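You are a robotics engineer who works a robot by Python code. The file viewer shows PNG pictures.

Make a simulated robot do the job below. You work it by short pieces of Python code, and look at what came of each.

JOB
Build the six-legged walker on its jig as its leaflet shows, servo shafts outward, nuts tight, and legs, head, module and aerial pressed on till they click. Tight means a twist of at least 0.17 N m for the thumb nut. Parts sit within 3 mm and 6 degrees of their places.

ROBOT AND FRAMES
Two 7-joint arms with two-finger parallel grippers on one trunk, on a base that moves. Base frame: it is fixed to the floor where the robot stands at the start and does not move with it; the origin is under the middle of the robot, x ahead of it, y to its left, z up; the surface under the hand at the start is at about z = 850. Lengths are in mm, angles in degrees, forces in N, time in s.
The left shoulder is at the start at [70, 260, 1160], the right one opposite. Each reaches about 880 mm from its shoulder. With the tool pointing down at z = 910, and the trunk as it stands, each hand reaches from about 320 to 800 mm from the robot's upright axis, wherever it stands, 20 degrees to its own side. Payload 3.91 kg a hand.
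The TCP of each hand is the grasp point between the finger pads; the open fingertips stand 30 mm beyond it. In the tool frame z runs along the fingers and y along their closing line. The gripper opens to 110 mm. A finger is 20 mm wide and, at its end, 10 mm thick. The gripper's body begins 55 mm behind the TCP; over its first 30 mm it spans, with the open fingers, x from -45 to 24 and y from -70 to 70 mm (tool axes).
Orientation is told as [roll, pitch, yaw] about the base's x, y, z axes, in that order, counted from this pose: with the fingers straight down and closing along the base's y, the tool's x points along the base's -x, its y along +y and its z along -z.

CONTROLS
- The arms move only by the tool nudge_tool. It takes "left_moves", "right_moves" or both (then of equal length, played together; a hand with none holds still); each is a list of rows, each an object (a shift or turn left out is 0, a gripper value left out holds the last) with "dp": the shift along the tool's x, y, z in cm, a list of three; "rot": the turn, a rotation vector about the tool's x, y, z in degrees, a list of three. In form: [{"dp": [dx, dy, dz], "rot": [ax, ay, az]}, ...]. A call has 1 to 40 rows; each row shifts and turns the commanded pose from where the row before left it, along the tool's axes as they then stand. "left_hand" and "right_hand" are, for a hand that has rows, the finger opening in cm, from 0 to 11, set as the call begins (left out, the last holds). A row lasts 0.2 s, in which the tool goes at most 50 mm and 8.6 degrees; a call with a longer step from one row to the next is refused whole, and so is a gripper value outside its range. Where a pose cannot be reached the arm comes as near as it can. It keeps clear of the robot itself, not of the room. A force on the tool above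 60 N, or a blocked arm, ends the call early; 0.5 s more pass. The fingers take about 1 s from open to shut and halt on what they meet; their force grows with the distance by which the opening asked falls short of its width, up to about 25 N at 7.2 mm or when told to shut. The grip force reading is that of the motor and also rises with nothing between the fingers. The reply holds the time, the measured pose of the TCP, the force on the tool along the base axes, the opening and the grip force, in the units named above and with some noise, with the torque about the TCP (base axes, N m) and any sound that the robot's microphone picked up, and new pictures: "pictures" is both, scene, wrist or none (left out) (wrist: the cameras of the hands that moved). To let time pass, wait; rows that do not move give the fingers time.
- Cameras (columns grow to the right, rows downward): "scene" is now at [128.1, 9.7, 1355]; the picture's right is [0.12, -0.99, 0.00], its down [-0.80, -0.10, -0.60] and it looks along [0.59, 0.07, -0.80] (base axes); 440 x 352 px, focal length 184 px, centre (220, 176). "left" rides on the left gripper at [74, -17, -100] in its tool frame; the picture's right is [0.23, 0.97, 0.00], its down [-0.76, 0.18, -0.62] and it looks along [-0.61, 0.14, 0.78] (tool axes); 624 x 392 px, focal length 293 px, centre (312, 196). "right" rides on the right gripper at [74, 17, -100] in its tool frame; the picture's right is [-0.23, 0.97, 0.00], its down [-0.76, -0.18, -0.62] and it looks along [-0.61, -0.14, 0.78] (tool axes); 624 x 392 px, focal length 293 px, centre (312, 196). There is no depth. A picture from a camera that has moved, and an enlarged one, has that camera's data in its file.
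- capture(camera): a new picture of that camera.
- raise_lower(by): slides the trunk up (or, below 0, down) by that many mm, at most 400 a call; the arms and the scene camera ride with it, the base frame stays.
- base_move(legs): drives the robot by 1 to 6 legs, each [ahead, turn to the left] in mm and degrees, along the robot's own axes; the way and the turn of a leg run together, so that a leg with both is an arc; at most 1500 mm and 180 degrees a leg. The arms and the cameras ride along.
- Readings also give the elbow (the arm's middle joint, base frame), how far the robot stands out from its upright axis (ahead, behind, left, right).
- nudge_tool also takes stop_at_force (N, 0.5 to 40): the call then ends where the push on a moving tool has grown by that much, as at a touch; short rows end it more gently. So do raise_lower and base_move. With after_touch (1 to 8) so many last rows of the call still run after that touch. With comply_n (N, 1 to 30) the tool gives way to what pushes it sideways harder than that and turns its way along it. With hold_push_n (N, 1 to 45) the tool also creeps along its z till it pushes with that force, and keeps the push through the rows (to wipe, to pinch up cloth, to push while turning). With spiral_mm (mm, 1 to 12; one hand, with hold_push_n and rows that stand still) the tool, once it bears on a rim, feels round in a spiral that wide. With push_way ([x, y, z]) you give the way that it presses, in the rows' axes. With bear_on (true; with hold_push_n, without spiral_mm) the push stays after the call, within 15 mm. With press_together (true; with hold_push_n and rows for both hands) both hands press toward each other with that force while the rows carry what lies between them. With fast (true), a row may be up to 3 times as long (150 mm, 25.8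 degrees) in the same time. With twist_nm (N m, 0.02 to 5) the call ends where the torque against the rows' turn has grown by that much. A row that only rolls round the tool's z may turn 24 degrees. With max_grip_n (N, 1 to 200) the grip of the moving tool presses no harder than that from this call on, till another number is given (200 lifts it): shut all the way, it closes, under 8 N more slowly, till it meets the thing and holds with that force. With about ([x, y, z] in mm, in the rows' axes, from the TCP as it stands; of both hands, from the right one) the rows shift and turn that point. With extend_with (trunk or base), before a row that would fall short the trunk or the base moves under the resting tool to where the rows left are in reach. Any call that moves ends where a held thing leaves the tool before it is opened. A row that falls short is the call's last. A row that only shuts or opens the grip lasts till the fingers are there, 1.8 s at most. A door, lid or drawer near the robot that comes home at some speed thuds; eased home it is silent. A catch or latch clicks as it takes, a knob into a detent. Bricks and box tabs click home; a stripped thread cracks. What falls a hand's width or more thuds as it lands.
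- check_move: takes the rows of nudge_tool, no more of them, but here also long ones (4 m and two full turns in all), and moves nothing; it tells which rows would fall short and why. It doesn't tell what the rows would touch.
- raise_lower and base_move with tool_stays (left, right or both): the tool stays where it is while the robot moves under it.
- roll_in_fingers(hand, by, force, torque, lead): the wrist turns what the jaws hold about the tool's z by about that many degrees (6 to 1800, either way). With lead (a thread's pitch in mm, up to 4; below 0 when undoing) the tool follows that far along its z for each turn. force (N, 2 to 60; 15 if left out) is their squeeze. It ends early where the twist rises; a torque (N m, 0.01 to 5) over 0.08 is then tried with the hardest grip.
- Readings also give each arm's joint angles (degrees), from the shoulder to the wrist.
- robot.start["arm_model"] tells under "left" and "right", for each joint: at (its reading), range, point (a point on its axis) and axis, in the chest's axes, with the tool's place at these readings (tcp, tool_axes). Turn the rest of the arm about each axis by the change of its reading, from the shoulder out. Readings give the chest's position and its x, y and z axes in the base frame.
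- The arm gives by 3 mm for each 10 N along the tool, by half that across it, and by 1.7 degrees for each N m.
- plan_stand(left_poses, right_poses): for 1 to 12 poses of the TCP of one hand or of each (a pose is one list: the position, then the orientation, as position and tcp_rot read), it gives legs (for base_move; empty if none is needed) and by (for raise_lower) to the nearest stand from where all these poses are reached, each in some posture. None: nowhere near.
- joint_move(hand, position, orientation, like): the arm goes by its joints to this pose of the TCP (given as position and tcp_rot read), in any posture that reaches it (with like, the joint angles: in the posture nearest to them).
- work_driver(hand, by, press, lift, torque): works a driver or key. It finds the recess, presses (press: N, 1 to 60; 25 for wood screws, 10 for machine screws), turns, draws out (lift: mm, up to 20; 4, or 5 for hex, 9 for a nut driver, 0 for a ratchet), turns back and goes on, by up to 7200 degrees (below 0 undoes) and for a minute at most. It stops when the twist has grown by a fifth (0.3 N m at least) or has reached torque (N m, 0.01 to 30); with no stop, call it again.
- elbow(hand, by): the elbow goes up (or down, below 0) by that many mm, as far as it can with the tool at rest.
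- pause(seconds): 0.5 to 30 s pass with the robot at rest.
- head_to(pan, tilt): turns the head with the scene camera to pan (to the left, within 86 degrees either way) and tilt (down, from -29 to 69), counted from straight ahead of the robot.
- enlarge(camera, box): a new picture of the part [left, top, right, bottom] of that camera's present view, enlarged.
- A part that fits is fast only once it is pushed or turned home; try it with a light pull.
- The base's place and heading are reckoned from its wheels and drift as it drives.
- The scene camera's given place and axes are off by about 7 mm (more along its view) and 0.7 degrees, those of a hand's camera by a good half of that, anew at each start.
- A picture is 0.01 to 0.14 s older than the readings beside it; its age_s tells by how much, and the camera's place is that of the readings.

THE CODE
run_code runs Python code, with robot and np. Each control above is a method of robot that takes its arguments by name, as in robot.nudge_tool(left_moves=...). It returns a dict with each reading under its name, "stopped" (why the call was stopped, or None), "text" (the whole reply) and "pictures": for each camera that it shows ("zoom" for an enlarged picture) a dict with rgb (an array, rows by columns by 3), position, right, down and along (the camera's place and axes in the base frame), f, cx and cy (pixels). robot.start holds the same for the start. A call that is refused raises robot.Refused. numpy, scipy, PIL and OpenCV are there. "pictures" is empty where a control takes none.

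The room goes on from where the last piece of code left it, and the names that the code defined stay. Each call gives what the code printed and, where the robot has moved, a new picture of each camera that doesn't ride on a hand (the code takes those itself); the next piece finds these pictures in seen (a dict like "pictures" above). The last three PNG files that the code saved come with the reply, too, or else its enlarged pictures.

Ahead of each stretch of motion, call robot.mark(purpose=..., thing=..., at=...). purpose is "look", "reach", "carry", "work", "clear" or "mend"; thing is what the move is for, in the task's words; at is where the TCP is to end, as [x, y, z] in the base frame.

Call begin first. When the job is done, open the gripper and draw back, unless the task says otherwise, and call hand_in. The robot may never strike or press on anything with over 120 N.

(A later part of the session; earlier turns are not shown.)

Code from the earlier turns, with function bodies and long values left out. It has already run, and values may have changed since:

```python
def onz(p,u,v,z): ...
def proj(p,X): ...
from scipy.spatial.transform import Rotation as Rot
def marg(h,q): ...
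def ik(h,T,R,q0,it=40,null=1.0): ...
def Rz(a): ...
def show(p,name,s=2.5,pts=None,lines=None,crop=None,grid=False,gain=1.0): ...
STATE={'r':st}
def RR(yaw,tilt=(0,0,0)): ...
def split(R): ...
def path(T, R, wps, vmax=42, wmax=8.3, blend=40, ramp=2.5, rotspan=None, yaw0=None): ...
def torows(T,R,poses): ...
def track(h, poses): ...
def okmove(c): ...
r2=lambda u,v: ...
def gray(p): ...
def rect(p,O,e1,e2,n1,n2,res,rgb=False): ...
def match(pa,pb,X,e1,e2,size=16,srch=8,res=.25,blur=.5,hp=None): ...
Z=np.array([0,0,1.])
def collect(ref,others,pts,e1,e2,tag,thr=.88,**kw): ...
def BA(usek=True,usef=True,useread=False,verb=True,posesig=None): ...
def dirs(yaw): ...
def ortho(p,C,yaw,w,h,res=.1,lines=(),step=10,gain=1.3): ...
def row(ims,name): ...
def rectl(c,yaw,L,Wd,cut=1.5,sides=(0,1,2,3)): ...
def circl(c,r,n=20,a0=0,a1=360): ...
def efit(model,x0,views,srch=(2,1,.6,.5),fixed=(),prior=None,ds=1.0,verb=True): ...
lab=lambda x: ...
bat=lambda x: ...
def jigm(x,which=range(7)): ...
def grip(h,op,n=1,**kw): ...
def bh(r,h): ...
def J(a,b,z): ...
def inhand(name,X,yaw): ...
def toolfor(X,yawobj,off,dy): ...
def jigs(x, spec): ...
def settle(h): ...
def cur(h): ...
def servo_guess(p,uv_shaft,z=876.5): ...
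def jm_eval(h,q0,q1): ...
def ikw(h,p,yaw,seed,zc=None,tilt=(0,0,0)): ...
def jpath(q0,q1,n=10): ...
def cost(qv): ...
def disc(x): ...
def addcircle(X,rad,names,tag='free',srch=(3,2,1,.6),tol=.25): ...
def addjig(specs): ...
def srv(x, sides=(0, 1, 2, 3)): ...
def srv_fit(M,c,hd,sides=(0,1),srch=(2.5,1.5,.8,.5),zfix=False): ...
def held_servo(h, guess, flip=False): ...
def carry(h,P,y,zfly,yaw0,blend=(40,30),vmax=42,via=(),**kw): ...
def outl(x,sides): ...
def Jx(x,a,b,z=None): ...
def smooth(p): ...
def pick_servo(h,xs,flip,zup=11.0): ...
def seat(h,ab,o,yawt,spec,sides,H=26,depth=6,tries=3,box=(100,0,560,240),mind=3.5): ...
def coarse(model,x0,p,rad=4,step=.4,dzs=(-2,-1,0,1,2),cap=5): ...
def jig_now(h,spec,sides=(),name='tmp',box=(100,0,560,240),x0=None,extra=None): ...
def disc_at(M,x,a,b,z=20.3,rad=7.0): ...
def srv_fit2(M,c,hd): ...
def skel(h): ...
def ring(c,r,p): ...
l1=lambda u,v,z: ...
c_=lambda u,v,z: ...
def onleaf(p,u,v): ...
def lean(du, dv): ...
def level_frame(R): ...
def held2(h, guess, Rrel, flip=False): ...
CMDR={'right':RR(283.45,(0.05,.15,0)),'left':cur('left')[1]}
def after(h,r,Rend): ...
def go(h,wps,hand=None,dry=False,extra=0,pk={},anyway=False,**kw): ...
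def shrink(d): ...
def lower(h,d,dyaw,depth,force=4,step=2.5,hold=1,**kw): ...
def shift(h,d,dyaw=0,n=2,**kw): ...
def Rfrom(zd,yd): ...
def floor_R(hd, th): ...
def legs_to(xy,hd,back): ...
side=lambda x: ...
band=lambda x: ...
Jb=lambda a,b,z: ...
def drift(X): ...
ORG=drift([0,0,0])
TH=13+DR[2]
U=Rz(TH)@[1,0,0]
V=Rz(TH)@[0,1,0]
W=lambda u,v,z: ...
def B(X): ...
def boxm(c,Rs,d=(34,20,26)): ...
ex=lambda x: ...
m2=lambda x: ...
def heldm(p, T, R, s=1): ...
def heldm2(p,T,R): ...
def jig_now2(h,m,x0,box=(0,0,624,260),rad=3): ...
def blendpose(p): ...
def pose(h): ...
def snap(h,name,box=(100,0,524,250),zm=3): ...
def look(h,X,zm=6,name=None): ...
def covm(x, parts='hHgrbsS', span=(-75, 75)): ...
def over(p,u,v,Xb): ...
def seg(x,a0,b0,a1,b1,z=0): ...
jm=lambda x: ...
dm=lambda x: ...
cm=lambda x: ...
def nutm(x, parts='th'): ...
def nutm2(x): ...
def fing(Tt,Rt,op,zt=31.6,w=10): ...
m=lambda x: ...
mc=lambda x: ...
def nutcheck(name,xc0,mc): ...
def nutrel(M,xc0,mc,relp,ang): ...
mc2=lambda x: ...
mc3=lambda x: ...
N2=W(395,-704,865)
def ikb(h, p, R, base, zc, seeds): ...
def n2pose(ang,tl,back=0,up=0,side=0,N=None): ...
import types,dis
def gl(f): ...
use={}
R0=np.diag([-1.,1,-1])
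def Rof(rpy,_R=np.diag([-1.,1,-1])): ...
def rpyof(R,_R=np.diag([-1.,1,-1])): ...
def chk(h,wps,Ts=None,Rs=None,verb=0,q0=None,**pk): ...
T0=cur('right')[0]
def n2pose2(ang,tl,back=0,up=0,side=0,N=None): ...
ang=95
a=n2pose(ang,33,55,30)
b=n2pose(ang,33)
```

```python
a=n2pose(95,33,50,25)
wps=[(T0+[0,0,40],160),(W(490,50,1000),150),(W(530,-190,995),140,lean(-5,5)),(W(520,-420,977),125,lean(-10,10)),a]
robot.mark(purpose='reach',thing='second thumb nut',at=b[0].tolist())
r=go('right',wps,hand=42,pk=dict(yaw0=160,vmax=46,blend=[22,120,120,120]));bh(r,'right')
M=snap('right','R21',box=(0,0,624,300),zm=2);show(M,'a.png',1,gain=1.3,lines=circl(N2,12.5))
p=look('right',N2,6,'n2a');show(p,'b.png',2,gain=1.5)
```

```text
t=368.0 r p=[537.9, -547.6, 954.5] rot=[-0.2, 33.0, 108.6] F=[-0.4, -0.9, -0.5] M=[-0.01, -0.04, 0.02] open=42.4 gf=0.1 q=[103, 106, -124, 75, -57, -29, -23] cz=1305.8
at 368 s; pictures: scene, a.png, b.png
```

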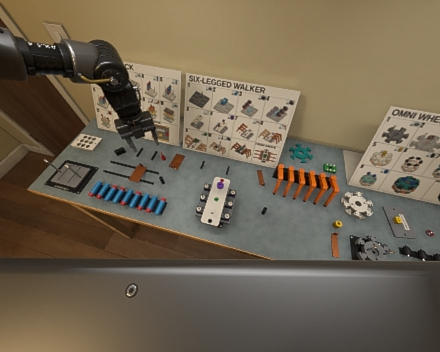

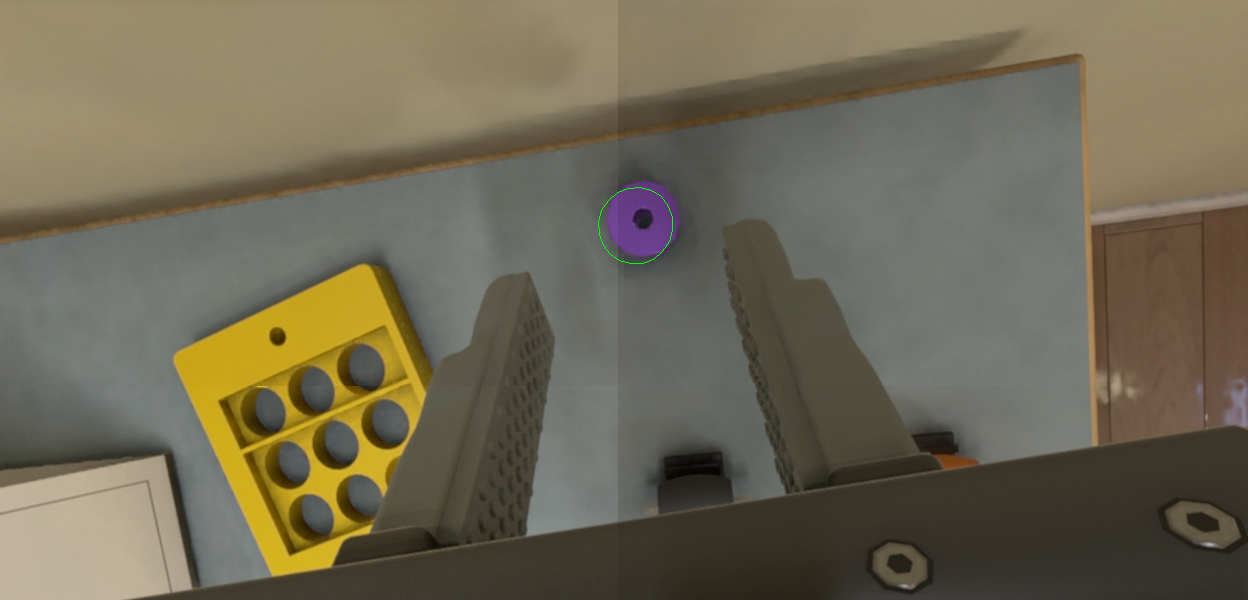

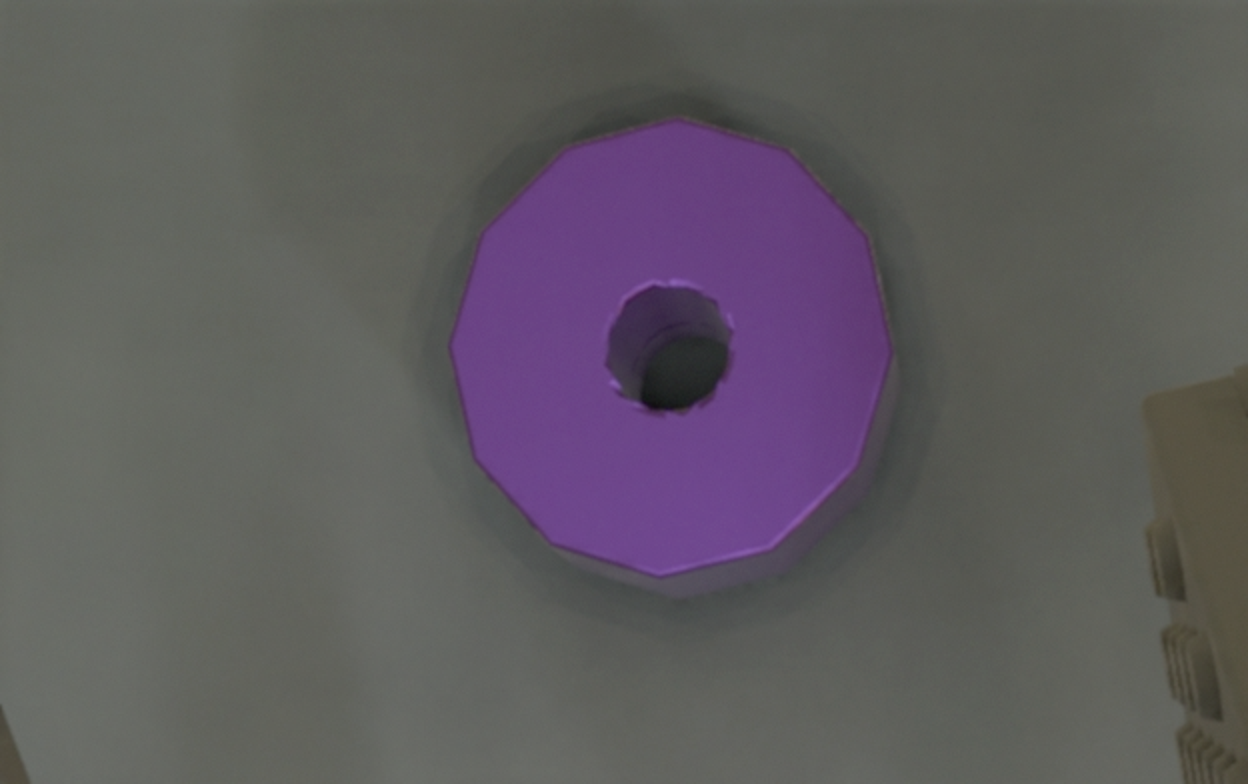

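```python
Xg=onz(p,670/2,346/2,865);v0=onz(p,677/2,120/2,865)-Xg;x=np.r_[Xg,np.degrees(np.arctan2(v0[1],v0[0]))%30,12.3,3.55]
x=efit(nutm,x,[p],srch=(.9,.5,.4),fixed=(2,));xn2=x;print(B(x[:3]))
show(p,'b.png',1.5,gain=1.5,lines=nutm(x))
print('edge',[B(onz(M,*uv,848)).round() for uv in((200,205),(640,128),(1080,55))])
print('wall base',[B(onz(M,*uv,0)).round() for uv in((1095,226),(1245,207))],[B(onz(M,*uv,80)).round() for uv in((1095,211),(1245,191))])
print('rail',B(onz(M,694,455,858)),'yellow',B(onz(M,370,266,860)),B(onz(M,430,370,860)))
print(B(M['position']))
```

```text
fit [ 550.94 -587.72  865.      4.78   12.22    3.52] n,med [(96, 0.04)]
[ 392.22 -705.91  865.  ]
edge [array([ 569., -740.,  848.]), array([ 391., -740.,  848.]), array([ 249., -740.,  848.])]
wall base [array([-261., -746.,    0.]), array([-473., -745.,    0.])] [array([-213., -762.,   80.]), array([-409., -762.,   80.])]
rail [ 384.27 -623.24  858.  ] yellow [ 494.12 -704.45  860.  ] [ 477.23 -664.17  860.  ]
[ 375.84 -670.16 1064.27]
at 368 s; pictures: b.png
```

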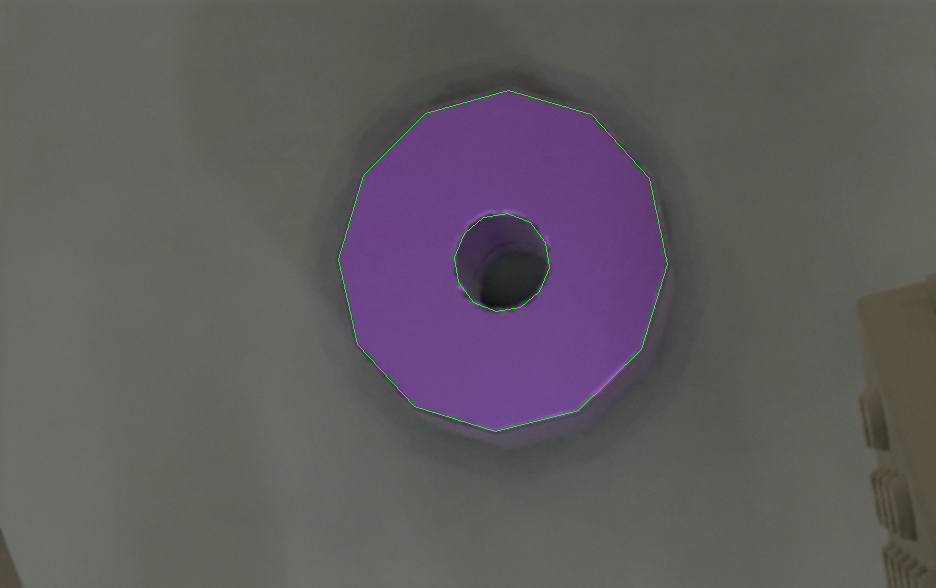

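```python
ang=109.78-TH;tl=33
d_=np.array([np.cos(np.radians(ang)),np.sin(np.radians(ang))])*tl;tn=lean(*d_);Rg=RR(TH+ang,tn)
Tg=np.r_[xn2[:2],861]-Rg@[0,0,28]
r=go('right',[(Tg-Rg@[0,0,22]+[0,0,5],TH+ang,tn),(Tg,TH+ang,tn)],pk=dict(yaw0=110,vmax=20,blend=15));bh(r,'right');print(Tg)
p=look('right',xn2[:3],3,'n2b');Tt,Rt=p['tool']
x=coarse(nutm,xn2,p,rad=3,dzs=(0,));x=efit(nutm,x,[p],srch=(.7,.5,.4),fixed=(2,))
show(p,'a.png',2,gain=1.5,lines=nutm(x)+fing(Tt,Rt,43));print(Rt.T@(x[:3]-[0,0,4]-Tt),split(Rt))
```

```text
t=369.7 r p=[547.1, -572.4, 883.4] rot=[-0.2, 32.9, 109.7] F=[1.0, -0.4, -0.3] M=[0.02, 0.0, 0.02] open=42.4 gf=0.0 q=[90, 91, -148, 63, -31, -10, -6] cz=1305.4
[ 545.78 -573.37  884.48]
fit [ 550.67 -587.96  865.      4.69   12.19    3.47] n,med [(96, 0.04)]
[ 1.13  2.4  27.87] (np.float64(109.61758699405125), array([-30.97, -11.17,  -0.  ]))
at 370 s; pictures: scene, a.png
```

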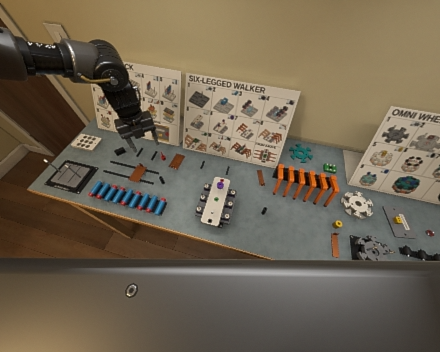

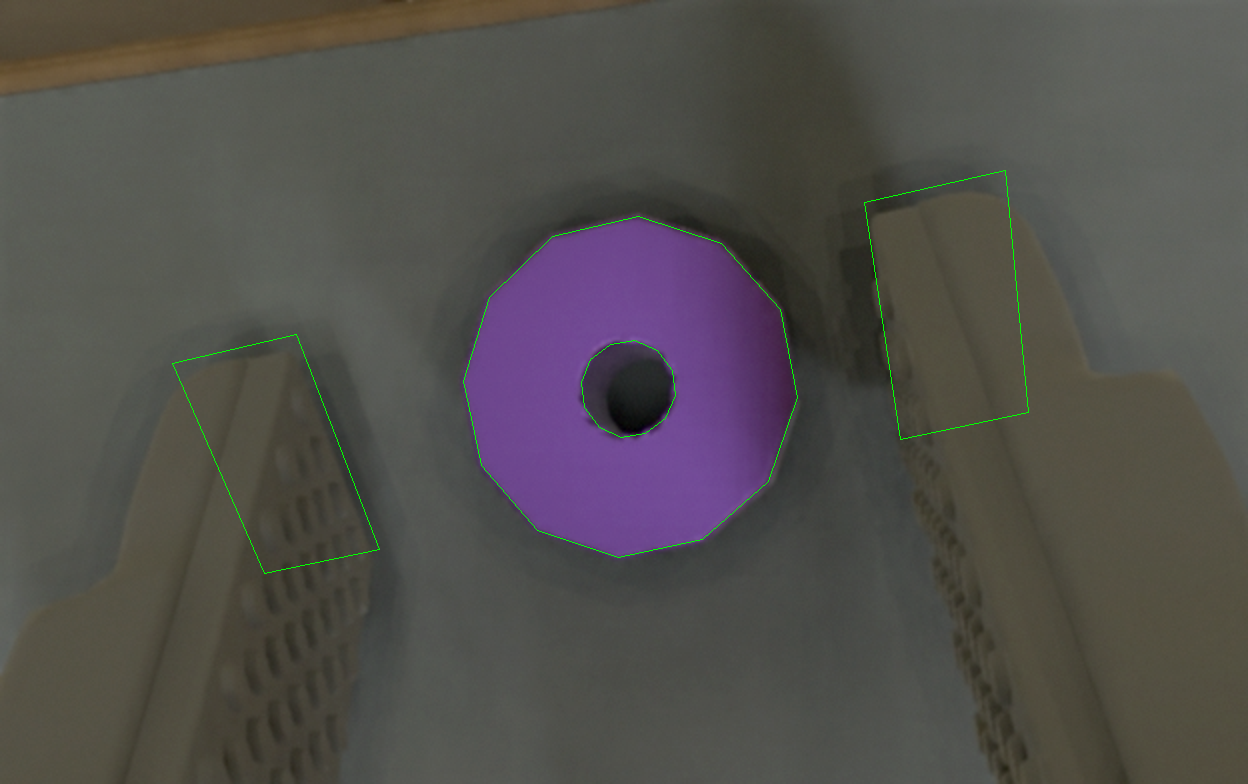

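```python
r=shift('right',Rt@[0,2.4,0]+[0,0,-.8],n=1)
r=grip('right',0,max_grip_n=16);bh(r,'right')
p=look('right',xn2[:3],3,'n2c');Tt,Rt=p['tool']
x=coarse(nutm,x,p,rad=3,dzs=(0,));x=efit(nutm,x,[p],srch=(.7,.5,.4),fixed=(2,));x=efit(nutm,np.r_[onz(p,*proj(p,x[:3]),863.5),x[3],12.35,3.55],[p],srch=(.5,.4),fixed=(4,))
show(p,'a.png',2,gain=1.5,lines=nutm(x));offn2=Rt.T@(x[:3]-Tt);axn2=Rt.T@Z;print(offn2,axn2,split(Rt));xn2h=x.copy();yn2=split(Rt)[0]
```

```text
t=370.3 r p=[545.7, -573.9, 884.1] rot=[-0.3, 33.0, 109.7] F=[0.6, 0.0, -0.1] M=[0.01, 0.0, -0.02] open=42.4 gf=0.0 q=[90, 91, -148, 63, -31, -10, -7] cz=1305.4
t=371.7 r p=[546.2, -574.2, 884.3] rot=[0.0, 32.9, 109.7] F=[0.1, -0.6, 1.3] M=[-0.03, -0.01, -0.01] open=22.8 gf=14.9 q=[89, 91, -148, 63, -31, -10, -7] cz=1305.4
fit [ 551.93 -588.45  865.     12.57   12.21    3.51] n,med [(93, 0.04)]
fit [ 552.13 -588.51  863.45   12.48   12.35    3.56] n,med [(94, 0.04)]
[ 2.21 -0.29 25.95] [ 0.54 -0.   -0.84] (np.float64(109.79542247104054), array([-30.93, -11.32,  -0.  ]))
at 372 s; pictures: scene, a.png
```

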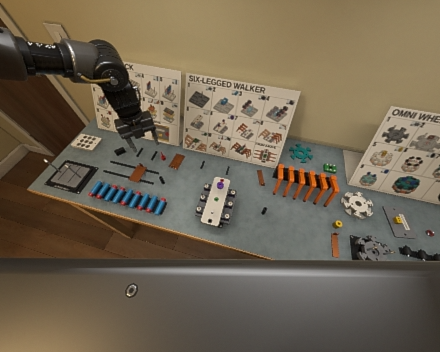

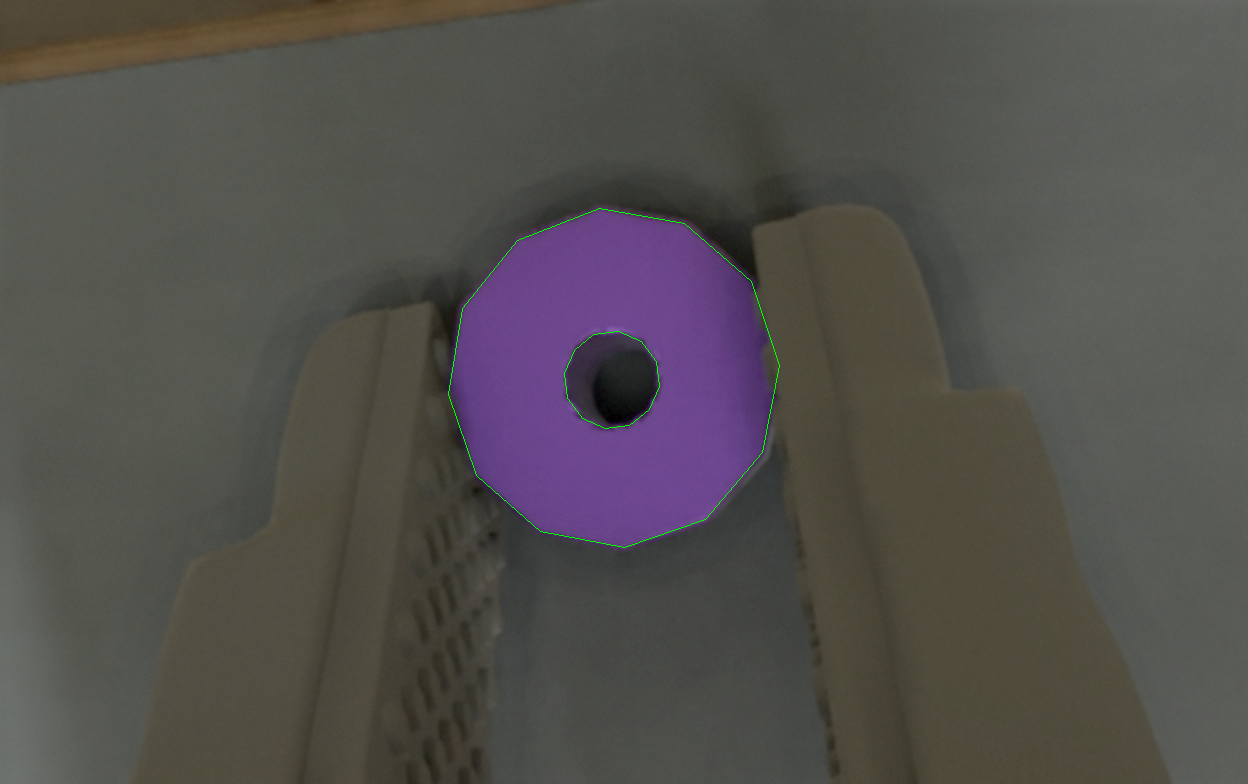

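```python
r=grip('right',33);bh(r,'right')
p=look('right',xn2[:3],3,'n2d');Tt,Rt=p['tool']
x=coarse(nutm,xn2h,p,rad=2,dzs=(0,));x=efit(nutm,x,[p],srch=(.7,.5,.4),fixed=(4,))
show(p,'a.png',2,gain=1.5,lines=nutm(x));print(Rt.T@(x[:3]-Tt))
```

```text
t=372.5 r p=[546.4, -574.1, 884.1] rot=[-0.2, 33.0, 109.9] F=[-0.8, 0.5, -0.1] M=[0.0, -0.01, 0.0] open=32.5 gf=0.0 q=[89, 91, -148, 63, -31, -10, -6] cz=1305.4
fit [ 552.22 -588.26  863.52   12.38   12.35    3.55] n,med [(96, 0.04)]
[ 2.18 -0.25 25.57]
at 373 s; pictures: scene, a.png
```

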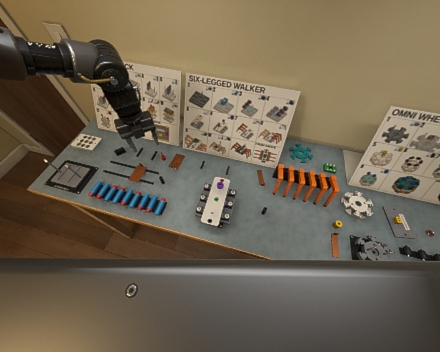

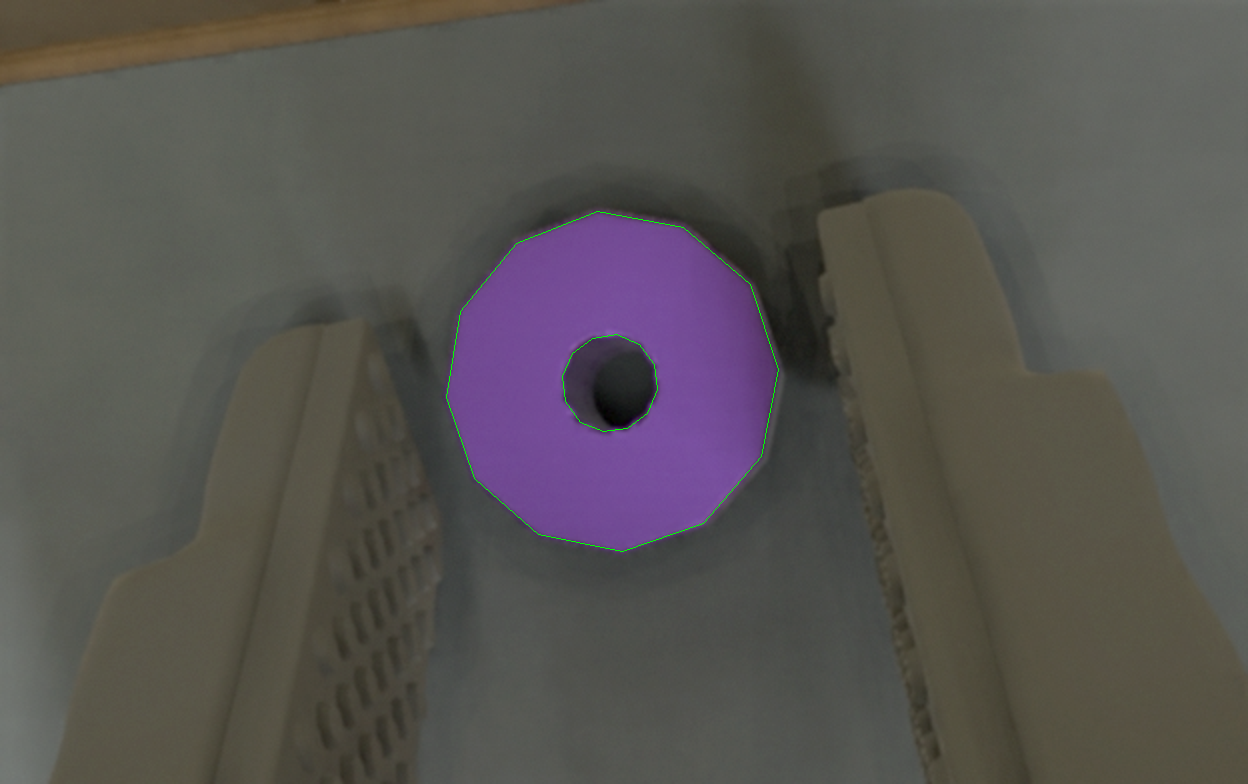

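```python
robot.mark(purpose='reach',thing='second thumb nut',at=(Tt+Rt@[1.2,0,4.5]).tolist())
dy=12.38+15+90-split(Rt)[0];Rn=Rz(dy)@Rt;Tn=x[:3]-Rn@[1.0,0,21.0];print(dy,Tn-Tt)
r=shift('right',Tn-Tt,dy,n=2,stop_at_force=4)
r=grip('right',0,max_grip_n=16);bh(r,'right')
p=look('right',xn2[:3],3,'n2e');Tt,Rt=p['tool']
x=coarse(nutm,x,p,rad=3,dzs=(0,));x=efit(nutm,x,[p],srch=(.7,.5,.4),fixed=(4,))
show(p,'a.png',2,gain=1.5,lines=nutm(x));offn2=Rt.T@(x[:3]-Tt);axn2=Rt.T@Z;print(offn2,axn2,split(Rt));xn2h=x.copy();yn2=split(Rt)[0]
```

```text
7.5558040242716515 [-0.05 -3.84 -3.19]
t=373.5 r p=[545.3, -576.8, 880.7] rot=[0.2, 33.0, 117.6] F=[-0.6, -0.8, 0.5] M=[0.01, 0.01, 0.01] open=32.5 gf=0.0 q=[88, 93, -148, 64, -24, -9, -15] cz=1305.4
t=374.5 r p=[545.8, -576.8, 880.7] rot=[0.1, 32.9, 117.7] F=[0.4, 1.3, 0.2] M=[-0.01, -0.03, -0.01] open=23.5 gf=14.4 q=[88, 93, -148, 64, -24, -9, -15] cz=1305.4
fit [ 552.25 -587.38  863.27   12.68   12.35    3.57] n,med [(95, 0.05)]
[ 1.05 -0.37 21.15] [ 0.54  0.   -0.84] (np.float64(117.63067558119529), array([-29.22, -15.18,  -0.  ]))
at 375 s; pictures: scene, a.png
```

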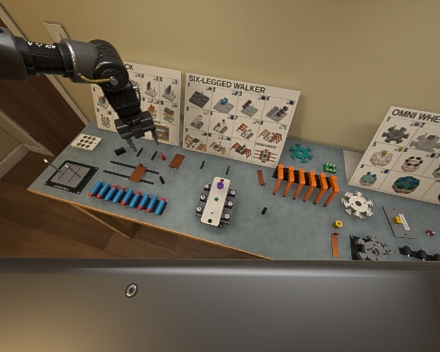

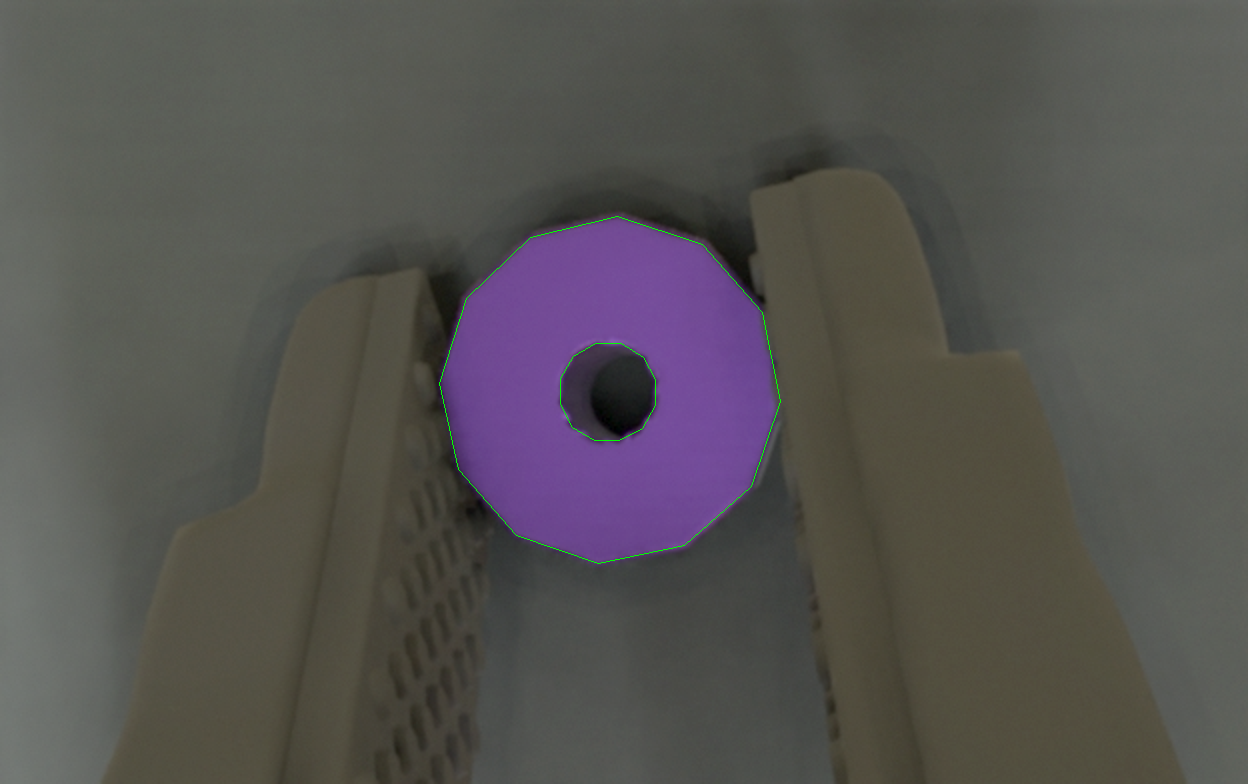

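```python
q=look('scene',J(-45,0,922),6,'SP5')
xs=np.r_[J(0,0,921),13.5,57.87,3.66,8.03,78.1];ms=lambda x:covm(x,'gbsS',span=(-78,30))
xs=coarse(ms,xs,q,rad=2);xs=efit(ms,xs,[q],srch=(.9,.7,.6),fixed=(4,5,6,7))
Pp=Jx(xs,-50.4,0,0)
show(q,'a.png',10,gain=1.2,crop=(170,130,270,210),lines=circl(Pp+[0,0,8],2)+circl(Pp+[0,0,7],3)+circl(Jx(xs,-50,0,0),3.66))
show(q,'b.png',2.5,gain=1.2,lines=ms(xs))
def lt(yaw,tl): return lean(tl*np.cos(np.radians(yaw-TH)),tl*np.sin(np.radians(yaw-TH)))
T0=cur('right')[0];yw=235;Rp=RR(yw,lt(yw,32.9));Ptip=np.r_[Pp[:2],929.5];Th=Ptip+[0,0,17+9]-Rp@offn2
wps=[(T0+[0,0,50]+V*20,118,lt(118,33)),(W(440,-570,972),122,lt(122,25)),(W(525,-420,985),135,lean(-10,10)),(W(530,-190,1005),165,lean(-10,0)),(W(470,50,1008),205,lt(205,18)),(Th+[0,0,25]-V*25,yw-3,lt(yw,31)),(Th,yw,lt(yw,32.9))]
poses=chk('right',wps,verb=4,yaw0=118,vmax=34,blend=[30,100,100,100,100,20])
```

```text
fit [297.59 342.82 921.24  14.4   57.87   3.66   8.03  78.1 ] n,med [(312, 0.07)]
35 ik err 36.2 end [  96.  -23. -124.  134.  -84.  -44.   54.] minmarg [ 62.   0.  13.   1.   0.  71. 112.] right hand would fall short: row 33 (row 33: joint 2, 4, 5 at its end (1 is at the shoulder); short by 20.0 mm and 3.0 degrees; another posture of the arm reaches the last pose; with extend_with the robot looks for a place from which the rows are in reach)
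[ 390. -691.  887.] [  75.   93. -134.   65.  -25.  -10.  -15.] e0 elbow [ 230. -456. 1284.] wrist [ 366. -591. 1046.]
[ 421. -609.  956.] [  74.  102. -105.   84.  -51.  -20.  -20.] e0 elbow [ 185. -465. 1312.] wrist [ 396. -524. 1124.]
[ 483. -494.  979.] [ 72.  96. -91.  94. -67. -18. -13.] e0 elbow [ 225. -458. 1308.] wrist [ 454. -439. 1158.]
[ 524. -369.  989.] [ 74.  88. -85. 104. -75. -15.  -8.] e0 elbow [ 277. -442. 1296.] wrist [ 491. -342. 1175.]
[ 527. -236. 1000.] [ 86.  77. -95. 118. -79. -14.  -1.] e0 elbow [ 340. -410. 1295.] wrist [ 493. -229. 1187.]
[ 509. -105. 1006.] [ 101.   59. -115.  130.  -72.  -18.    8.] e0 elbow [ 427. -333. 1334.] wrist [ 467. -109. 1191.]
[ 470.   22. 1007.] [ 105.   31. -125.  138.  -66.  -27.   20.] e0 elbow [ 501. -171. 1376.] wrist [ 415.    9. 1188.]
[ 395.  131. 1003.] [ 107.   -0. -128.  143.  -65.  -38.   38.] e0 elbow [ 486.   31. 1396.] wrist [ 330.   94. 1178.]
[310. 230. 991.] [ 101.  -23. -123.  140.  -84.  -42.   60.] e32 elbow [ 418.  164. 1351.] wrist [ 255.  157. 1156.]
[309. 249. 973.] [  96.  -23. -124.  134.  -84.  -44.   54.] e36 elbow [ 420.  164. 1325.] wrist [ 253.  172. 1133.]
at 375 s; pictures: scene, a.png, b.png
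```

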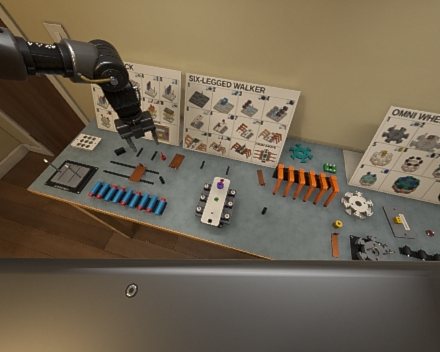

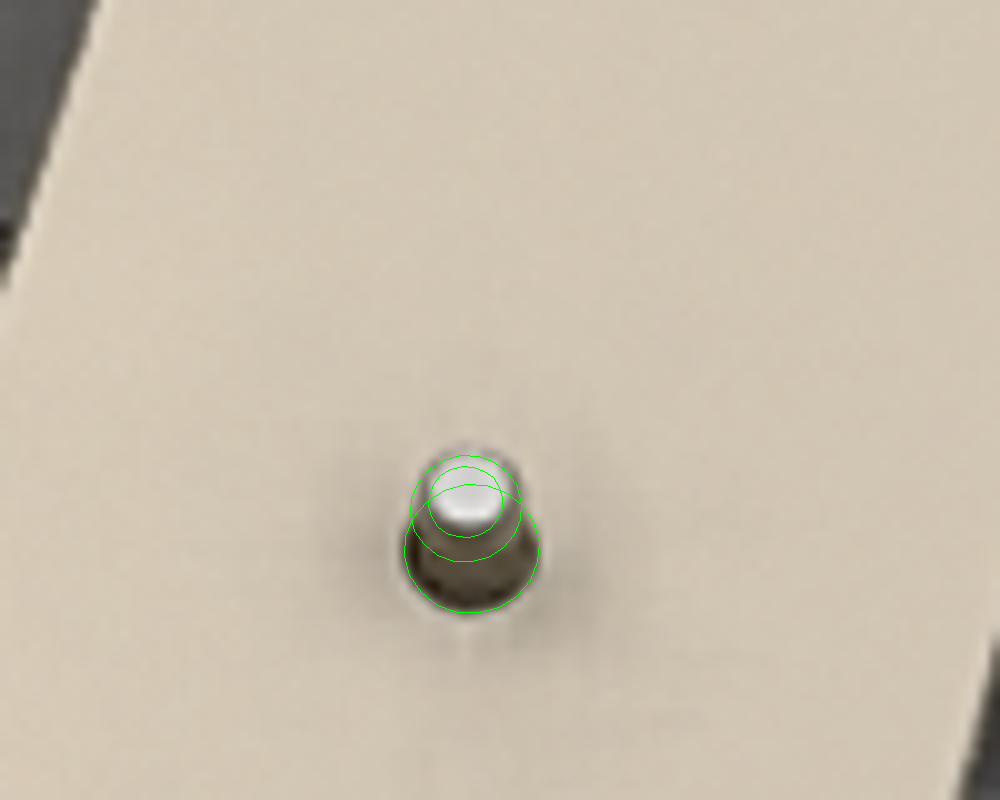

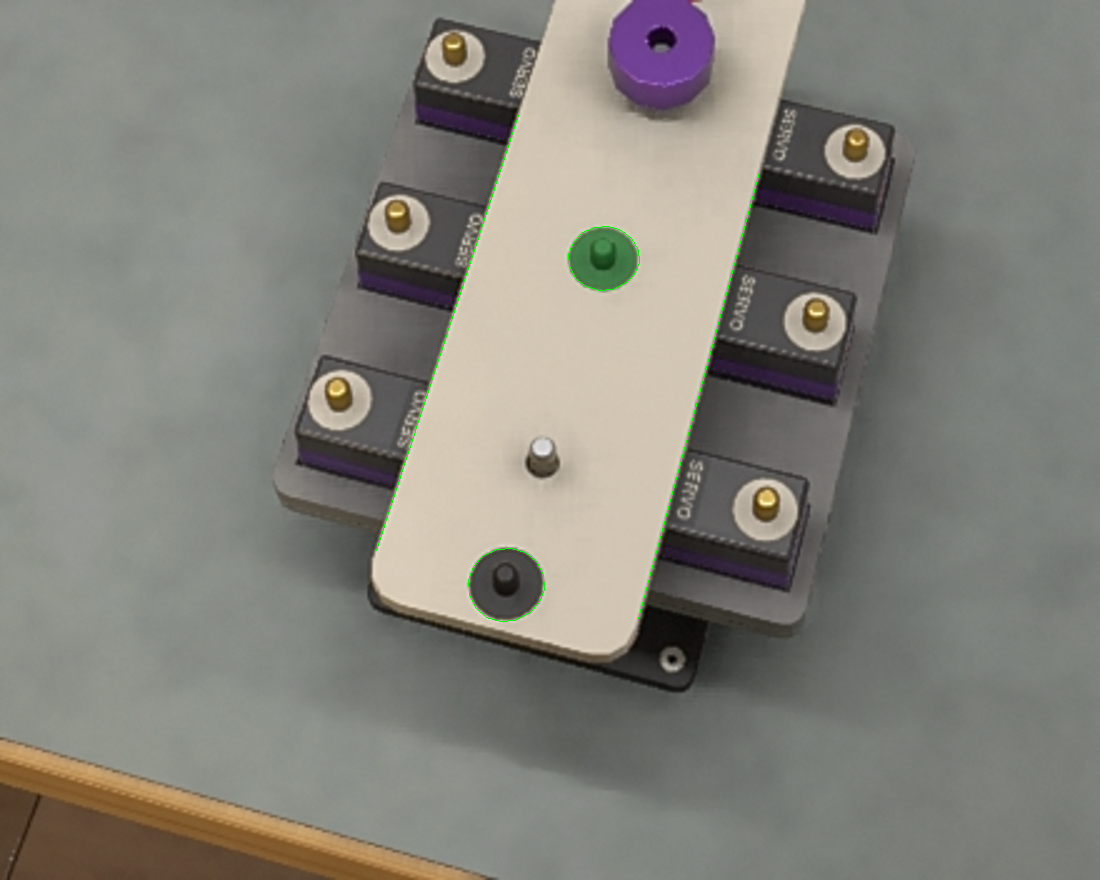

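```python
for yw in (270,290,310,330,350):
    Rp=RR(yw,lt(yw,32.9));Th=Ptip+[0,0,17+9]-Rp@offn2
    q_,e=ikw('right',Th,yw,[100,0,-120,110,-60,0,-50],tilt=lt(yw,32.9));print(yw,q_.round(),round(e,1),marg('right',q_).round())
for yw in (235,290): 
    q_,e=ikw('right',Ptip+[0,0,32],yw,[100,0,-120,110,-60,0,-50]);print('upright',yw,q_.round(),round(e,1),marg('right',q_).round())
for yw in (290,310):
    Rp=RR(yw,lt(yw,32.9));Th=Ptip+[0,0,17+9]-Rp@offn2
    wps=[(T0+[0,0,50]+V*20,120,lt(118,33)),(W(440,-570,972),135,lt(122,25)),(W(525,-420,985),160,lean(-10,10)),(W(530,-190,1005),205,lean(-8,0)),(W(470,50,1008),yw-45,lt(yw,12)),(Th+[0,0,25]-V*25,yw-5,lt(yw,30)),(Th,yw,lt(yw,32.9))]
    poses=chk('right',wps,verb=5,yaw0=118,vmax=34,blend=[30,100,100,100,100,20])
```

```text
270 [  88.    3. -116.  135.  -54.  -49.  -32.] 0.0 [ 82.  26.  31.   9.  30.  66. 140.]
290 [  82.   15. -109.  131.  -46.  -34.  -71.] 0.0 [ 88.  38.  38.  13.  38.  81. 101.]
310 [  82.   17. -106.  125.  -44.  -17.  -95.] 0.0 [88. 40. 41. 19. 40. 98. 77.]
330 [  85.   15. -107.  117.  -45.   -0. -114.] 0.0 [ 85.  38.  40.  27.  39. 115.  58.]
350 [  88.    9. -111.  108.  -47.   15. -132.] 0.0 [ 82.  32.  36.  36.  37. 100.  40.]
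upright 235 [  97.  -12. -115.  114.  -63.   -4.    7.] 0.0 [ 73.  11.  32.  30.  21. 111. 165.]
upright 290 [  97.  -12. -115.  114.  -63.   -4.  -48.] 0.0 [ 73.  11.  32.  30.  21. 111. 124.]
34 ik err 0.0 end [  83.   14. -109.  131.  -46.  -34.  -71.] minmarg [ 68.  37.  13.   8.   4.  81. 101.] every row is in reach
[ 390. -691.  887.] [  75.   93. -134.   65.  -25.  -10.  -15.] e0 elbow [ 230. -456. 1284.] wrist [ 366. -591. 1046.]
[ 437. -578.  965.] [ 72. 101. -99.  88. -56. -20. -29.] e0 elbow [ 193. -464. 1314.] wrist [ 412. -500. 1137.]
[ 511. -426.  984.] [ 71.  92. -85.  99. -72. -16. -34.] e0 elbow [ 255. -450. 1301.] wrist [ 480. -389. 1168.]
[ 528. -259.  999.] [ 84.  79. -92. 114. -80. -13. -38.] e0 elbow [ 332. -415. 1293.] wrist [ 500. -249. 1187.]
[ 505.  -91. 1006.] [ 101.   59. -115.  125.  -69.   -7.  -38.] e0 elbow [ 429. -331. 1336.] wrist [ 491. -107. 1195.]
[ 446.   68. 1006.] [  99.   39. -114.  130.  -57.   -8.  -44.] e0 elbow [ 494. -215. 1342.] wrist [ 450.   20. 1190.]
[339. 199. 999.] [  91.   19. -111.  136.  -49.  -28.  -55.] e0 elbow [ 517.  -83. 1301.] wrist [ 348.  111. 1167.]
[320. 245. 973.] [  83.   14. -109.  131.  -46.  -34.  -71.] e0 elbow [ 512.  -57. 1248.] wrist [ 331.  143. 1132.]
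35 ik err 0.0 end [  83.   17. -108.  125.  -43.  -17.  -95.] minmarg [67. 40. 13. 14.  4. 95. 77.] every row is in reach
[ 390. -692.  887.] [  75.   93. -134.   65.  -25.  -10.  -15.] e0 elbow [ 230. -456. 1284.] wrist [ 366. -591. 1046.]
[ 435. -582.  964.] [ 72. 102. -99.  88. -56. -20. -29.] e0 elbow [ 192. -464. 1315.] wrist [ 410. -503. 1135.]
[ 509. -436.  984.] [ 71.  92. -85.  98. -71. -16. -34.] e0 elbow [ 251. -451. 1302.] wrist [ 478. -396. 1167.]
[ 528. -273.  998.] [ 82.  80. -90. 113. -80. -13. -38.] e0 elbow [ 324. -419. 1292.] wrist [ 499. -261. 1185.]
[ 510. -110. 1006.] [ 101.   61. -114.  124.  -71.   -6.  -45.] e0 elbow [ 421. -340. 1334.] wrist [ 498. -122. 1195.]
[ 460.   44. 1007.] [ 101.   41. -116.  126.  -58.   -1.  -62.] e0 elbow [ 488. -229. 1348.] wrist [ 476.    6. 1192.]
[ 363.  176. 1000.] [  92.   25. -110.  130.  -48.  -10.  -77.] e0 elbow [ 516. -125. 1310.] wrist [ 398.  104. 1172.]
[324. 247. 973.] [  83.   17. -108.  125.  -43.  -17.  -95.] e0 elbow [ 513.  -74. 1251.] wrist [ 369.  154. 1132.]
at 375 s; pictures: scene
```

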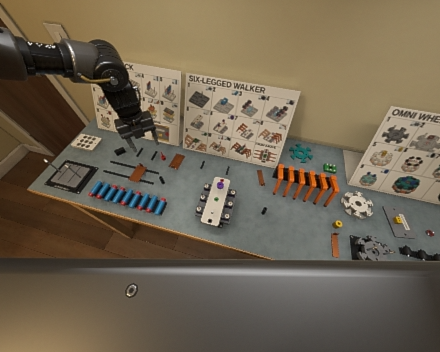

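```python
yw=315;Ptip=np.r_[Jx(xs,-50,-.15,0)[:2],929.5];Rp=RR(yw,lt(yw,32.9));Th=Ptip+[0,0,17+9]-Rp@offn2
wps=[(T0+[0,0,50]+V*20,120,lt(118,33)),(W(440,-570,972),135,lt(122,25)),(W(535,-420,982),160,lean(-12,10)),(W(540,-190,1003),208,lean(-10,0)),(W(470,50,1008),yw-45,lt(yw,12)),(Th+[0,0,25]-V*25,yw-5,lt(yw,30)),(Th,yw,lt(yw,32.9))]
robot.mark(purpose='carry',thing='second thumb nut',at=(Th-[0,0,13]).tolist())
r=go('right',wps,pk=dict(yaw0=118,vmax=33,blend=[30,100,100,100,100,20]));bh(r,'right')
M=snap('right','R22',box=(130,0,500,250),zm=3);Tt,Rt=M['tool'];print(split(Rt),Rt@axn2)
xx=np.r_[Tt+Rt@offn2,12.68+yw-yn2,12.35,3.55];xx=coarse(nutm,xx,M,rad=2,dzs=(0,));xx=efit(nutm,xx,[M],srch=(.7,.5,.4),fixed=(2,));print(Rt.T@(xx[:3]-Tt),offn2)
show(M,'a.png',1.15,gain=1.3,lines=covm(xs,'gbsS')+nutm(xx))
```

```text
t=376.6 r p=[566.3, -443.2, 968.7] rot=[5.4, 24.0, 137.0] F=[1.1, -0.7, 0.7] M=[-0.01, -0.01, -0.02] open=0.0 gf=9.9 q=[78, 102, -102, 89, -59, -21, -30] cz=1306.7 stopped in row 9 (right hand): the held thing left the tool; the commanded pose is now the measured one
(np.float64(135.7707189661887), array([-20.41, -13.72,  -0.  ])) [ 0.17 -0.05  0.98]
fit [ 572.74 -452.3   949.79  212.17   12.4     2.57] n,med [(25, 0.08)]
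[ 2.42  0.3  21.83] [ 1.05 -0.37 21.15]
at 377 s; pictures: scene, a.png
```

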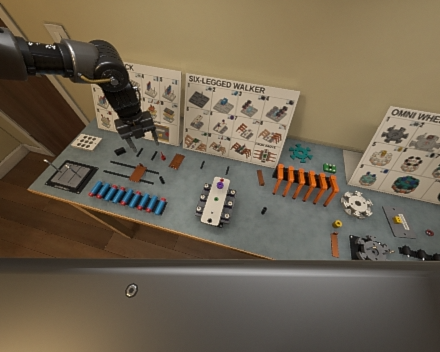

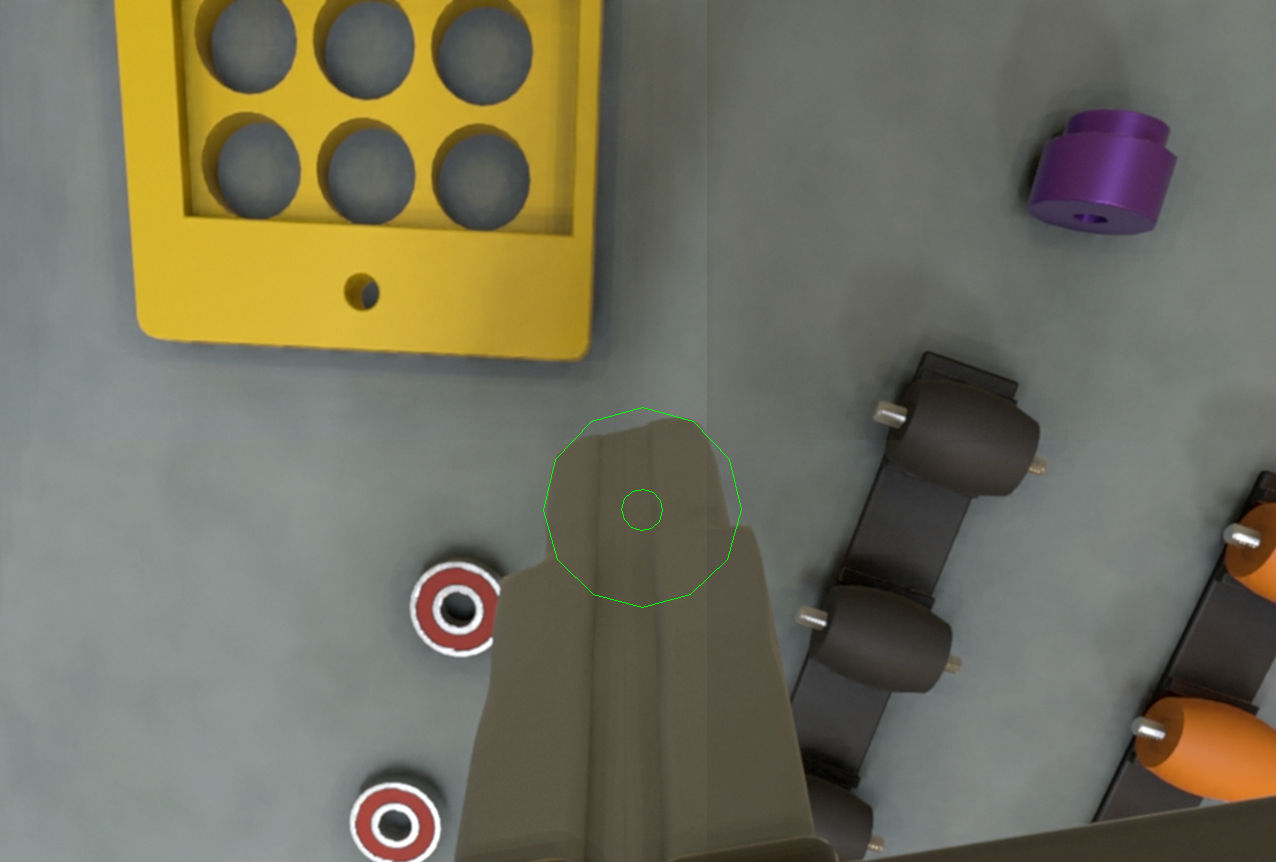

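```python
print(r['text'][-400:])
Xg=onz(M,1103/1.15,175/1.15,860);print(B(Xg))
p=look('right',Xg,6,'n2f');show(p,'a.png',2,gain=1.5)
M=snap('right','R23',box=(0,0,624,300),zm=2);show(M,'b.png',1,gain=1.4)
p2=look('right',Xg,6);print(np.abs(np.asarray(p2['rgb']).astype(float)-np.asarray(p['rgb'])).mean())
```

```text
, -140.0]
trunk travel left (down, up): [-816.0, 124.0]
robot x, y, heading: [-28.7, 144.2, 28.9]
stands out: [654.0, 284.0, 502.0, 846.0]
chest position: [-32.1, 142.3, 1306.7]
chest axes: [[0.8764, 0.4815, 0.0012], [-0.4815, 0.8764, 0.0009], [-0.0006, -0.0014, 1.0]]
head pan, tilt: [0.0, 58.0]
stopped in row 9 (right hand): the held thing left the tool; the commanded pose is now the measured one
[ 377.94 -661.78  860.  ]
5.751185570381999
at 377 s; pictures: a.png, b.png
```

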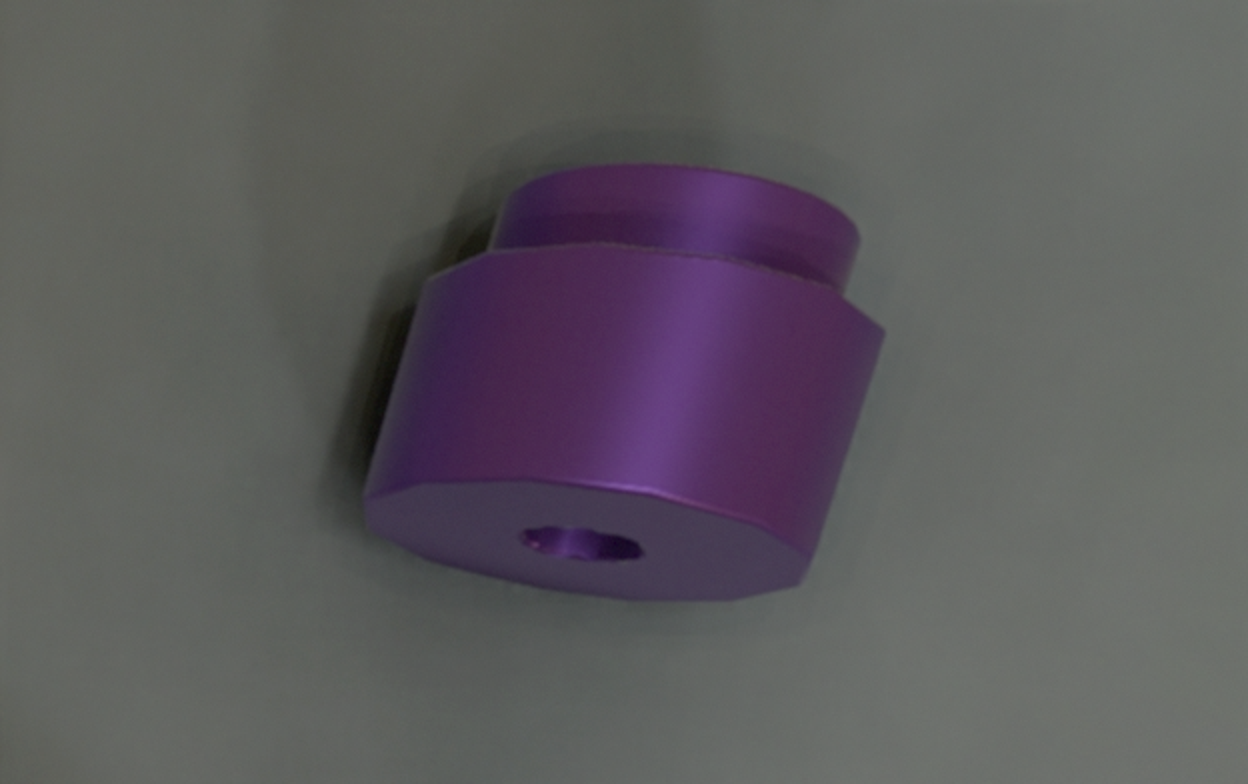

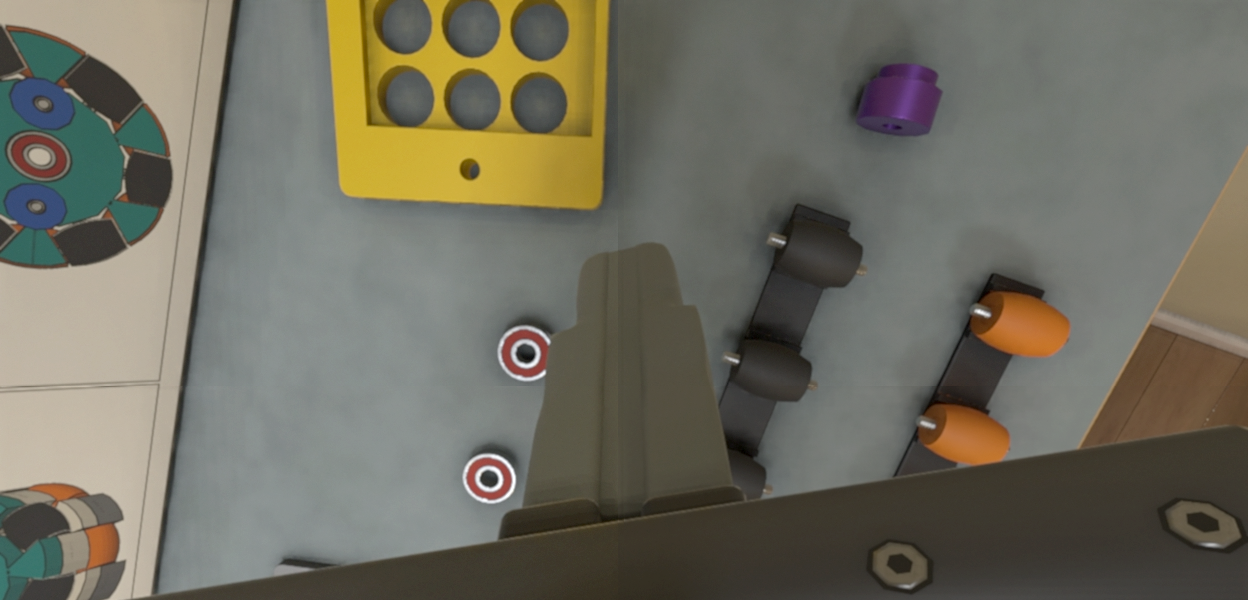

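```python
def ring3(c,n,r,m,ph=0,ks=None):
    n=np.array(n,float)/np.linalg.norm(n);a=np.cross(Z,n)
    a=a/np.linalg.norm(a) if np.linalg.norm(a)>1e-6 else np.array([1.,0,0]);b=np.cross(n,a)
    P=[c+r*(a*np.cos(t)+b*np.sin(t)) for t in np.radians(ph+np.arange(m+1)*360/m)]
    return [[P[i],P[i+1]] for i in (range(m) if ks is None else ks)]
def lyn(x):
    # top face centre, axis azimuth (toward the top face), phase, r, knurl length, total length, collar r
    n=Rz(x[3])@[1,0,0];c=np.array(x[:3])
    return ring3(c,n,x[5],12,x[4])+ring3(c,n,3.55,12)+ring3(c-n*x[6],n,x[5],12,x[4],range(0,5))+ring3(c-n*x[7],n,x[8],24,0,range(2,12))
c_=onz(p,583/2,543/2,860);a_=onz(p,365/2,508/2,860)-onz(p,805/2,572/2,860);az=np.degrees(np.arctan2(a_[1],a_[0]))+90
x=np.r_[c_,az,15,12.35,12.5,16.5,9.5];print(x)
x=efit(lyn,x,[p],srch=(1.2,.8,.5,.4),fixed=(5,))
show(p,'a.png',2,gain=1.5,lines=lyn(x));xl=x.copy();print(B(x[:3]),x[3]-TH)
print('roller',B(onz(M,820,253,865)),'rail end',B(onz(M,822,214,853)),'orange',B(onz(M,1020,323,865)),'yellow',B(onz(M,600,207,860)))
```

```text
[ 523.54 -540.88  860.    114.32   15.     12.35   12.5    16.5     9.5 ]
fit [ 523.3  -541.21  858.96  110.12    5.92   12.35   11.9    16.82    9.36] n,med [(146, 0.05)]
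[ 376.5  -654.14  858.96] 96.2944105240082
roller [ 385.32 -607.05  865.  ] rail end [ 386.42 -621.01  853.  ] orange [ 307.58 -606.82  865.  ] yellow [ 463.72 -597.83  860.  ]
at 377 s; pictures: a.png
```

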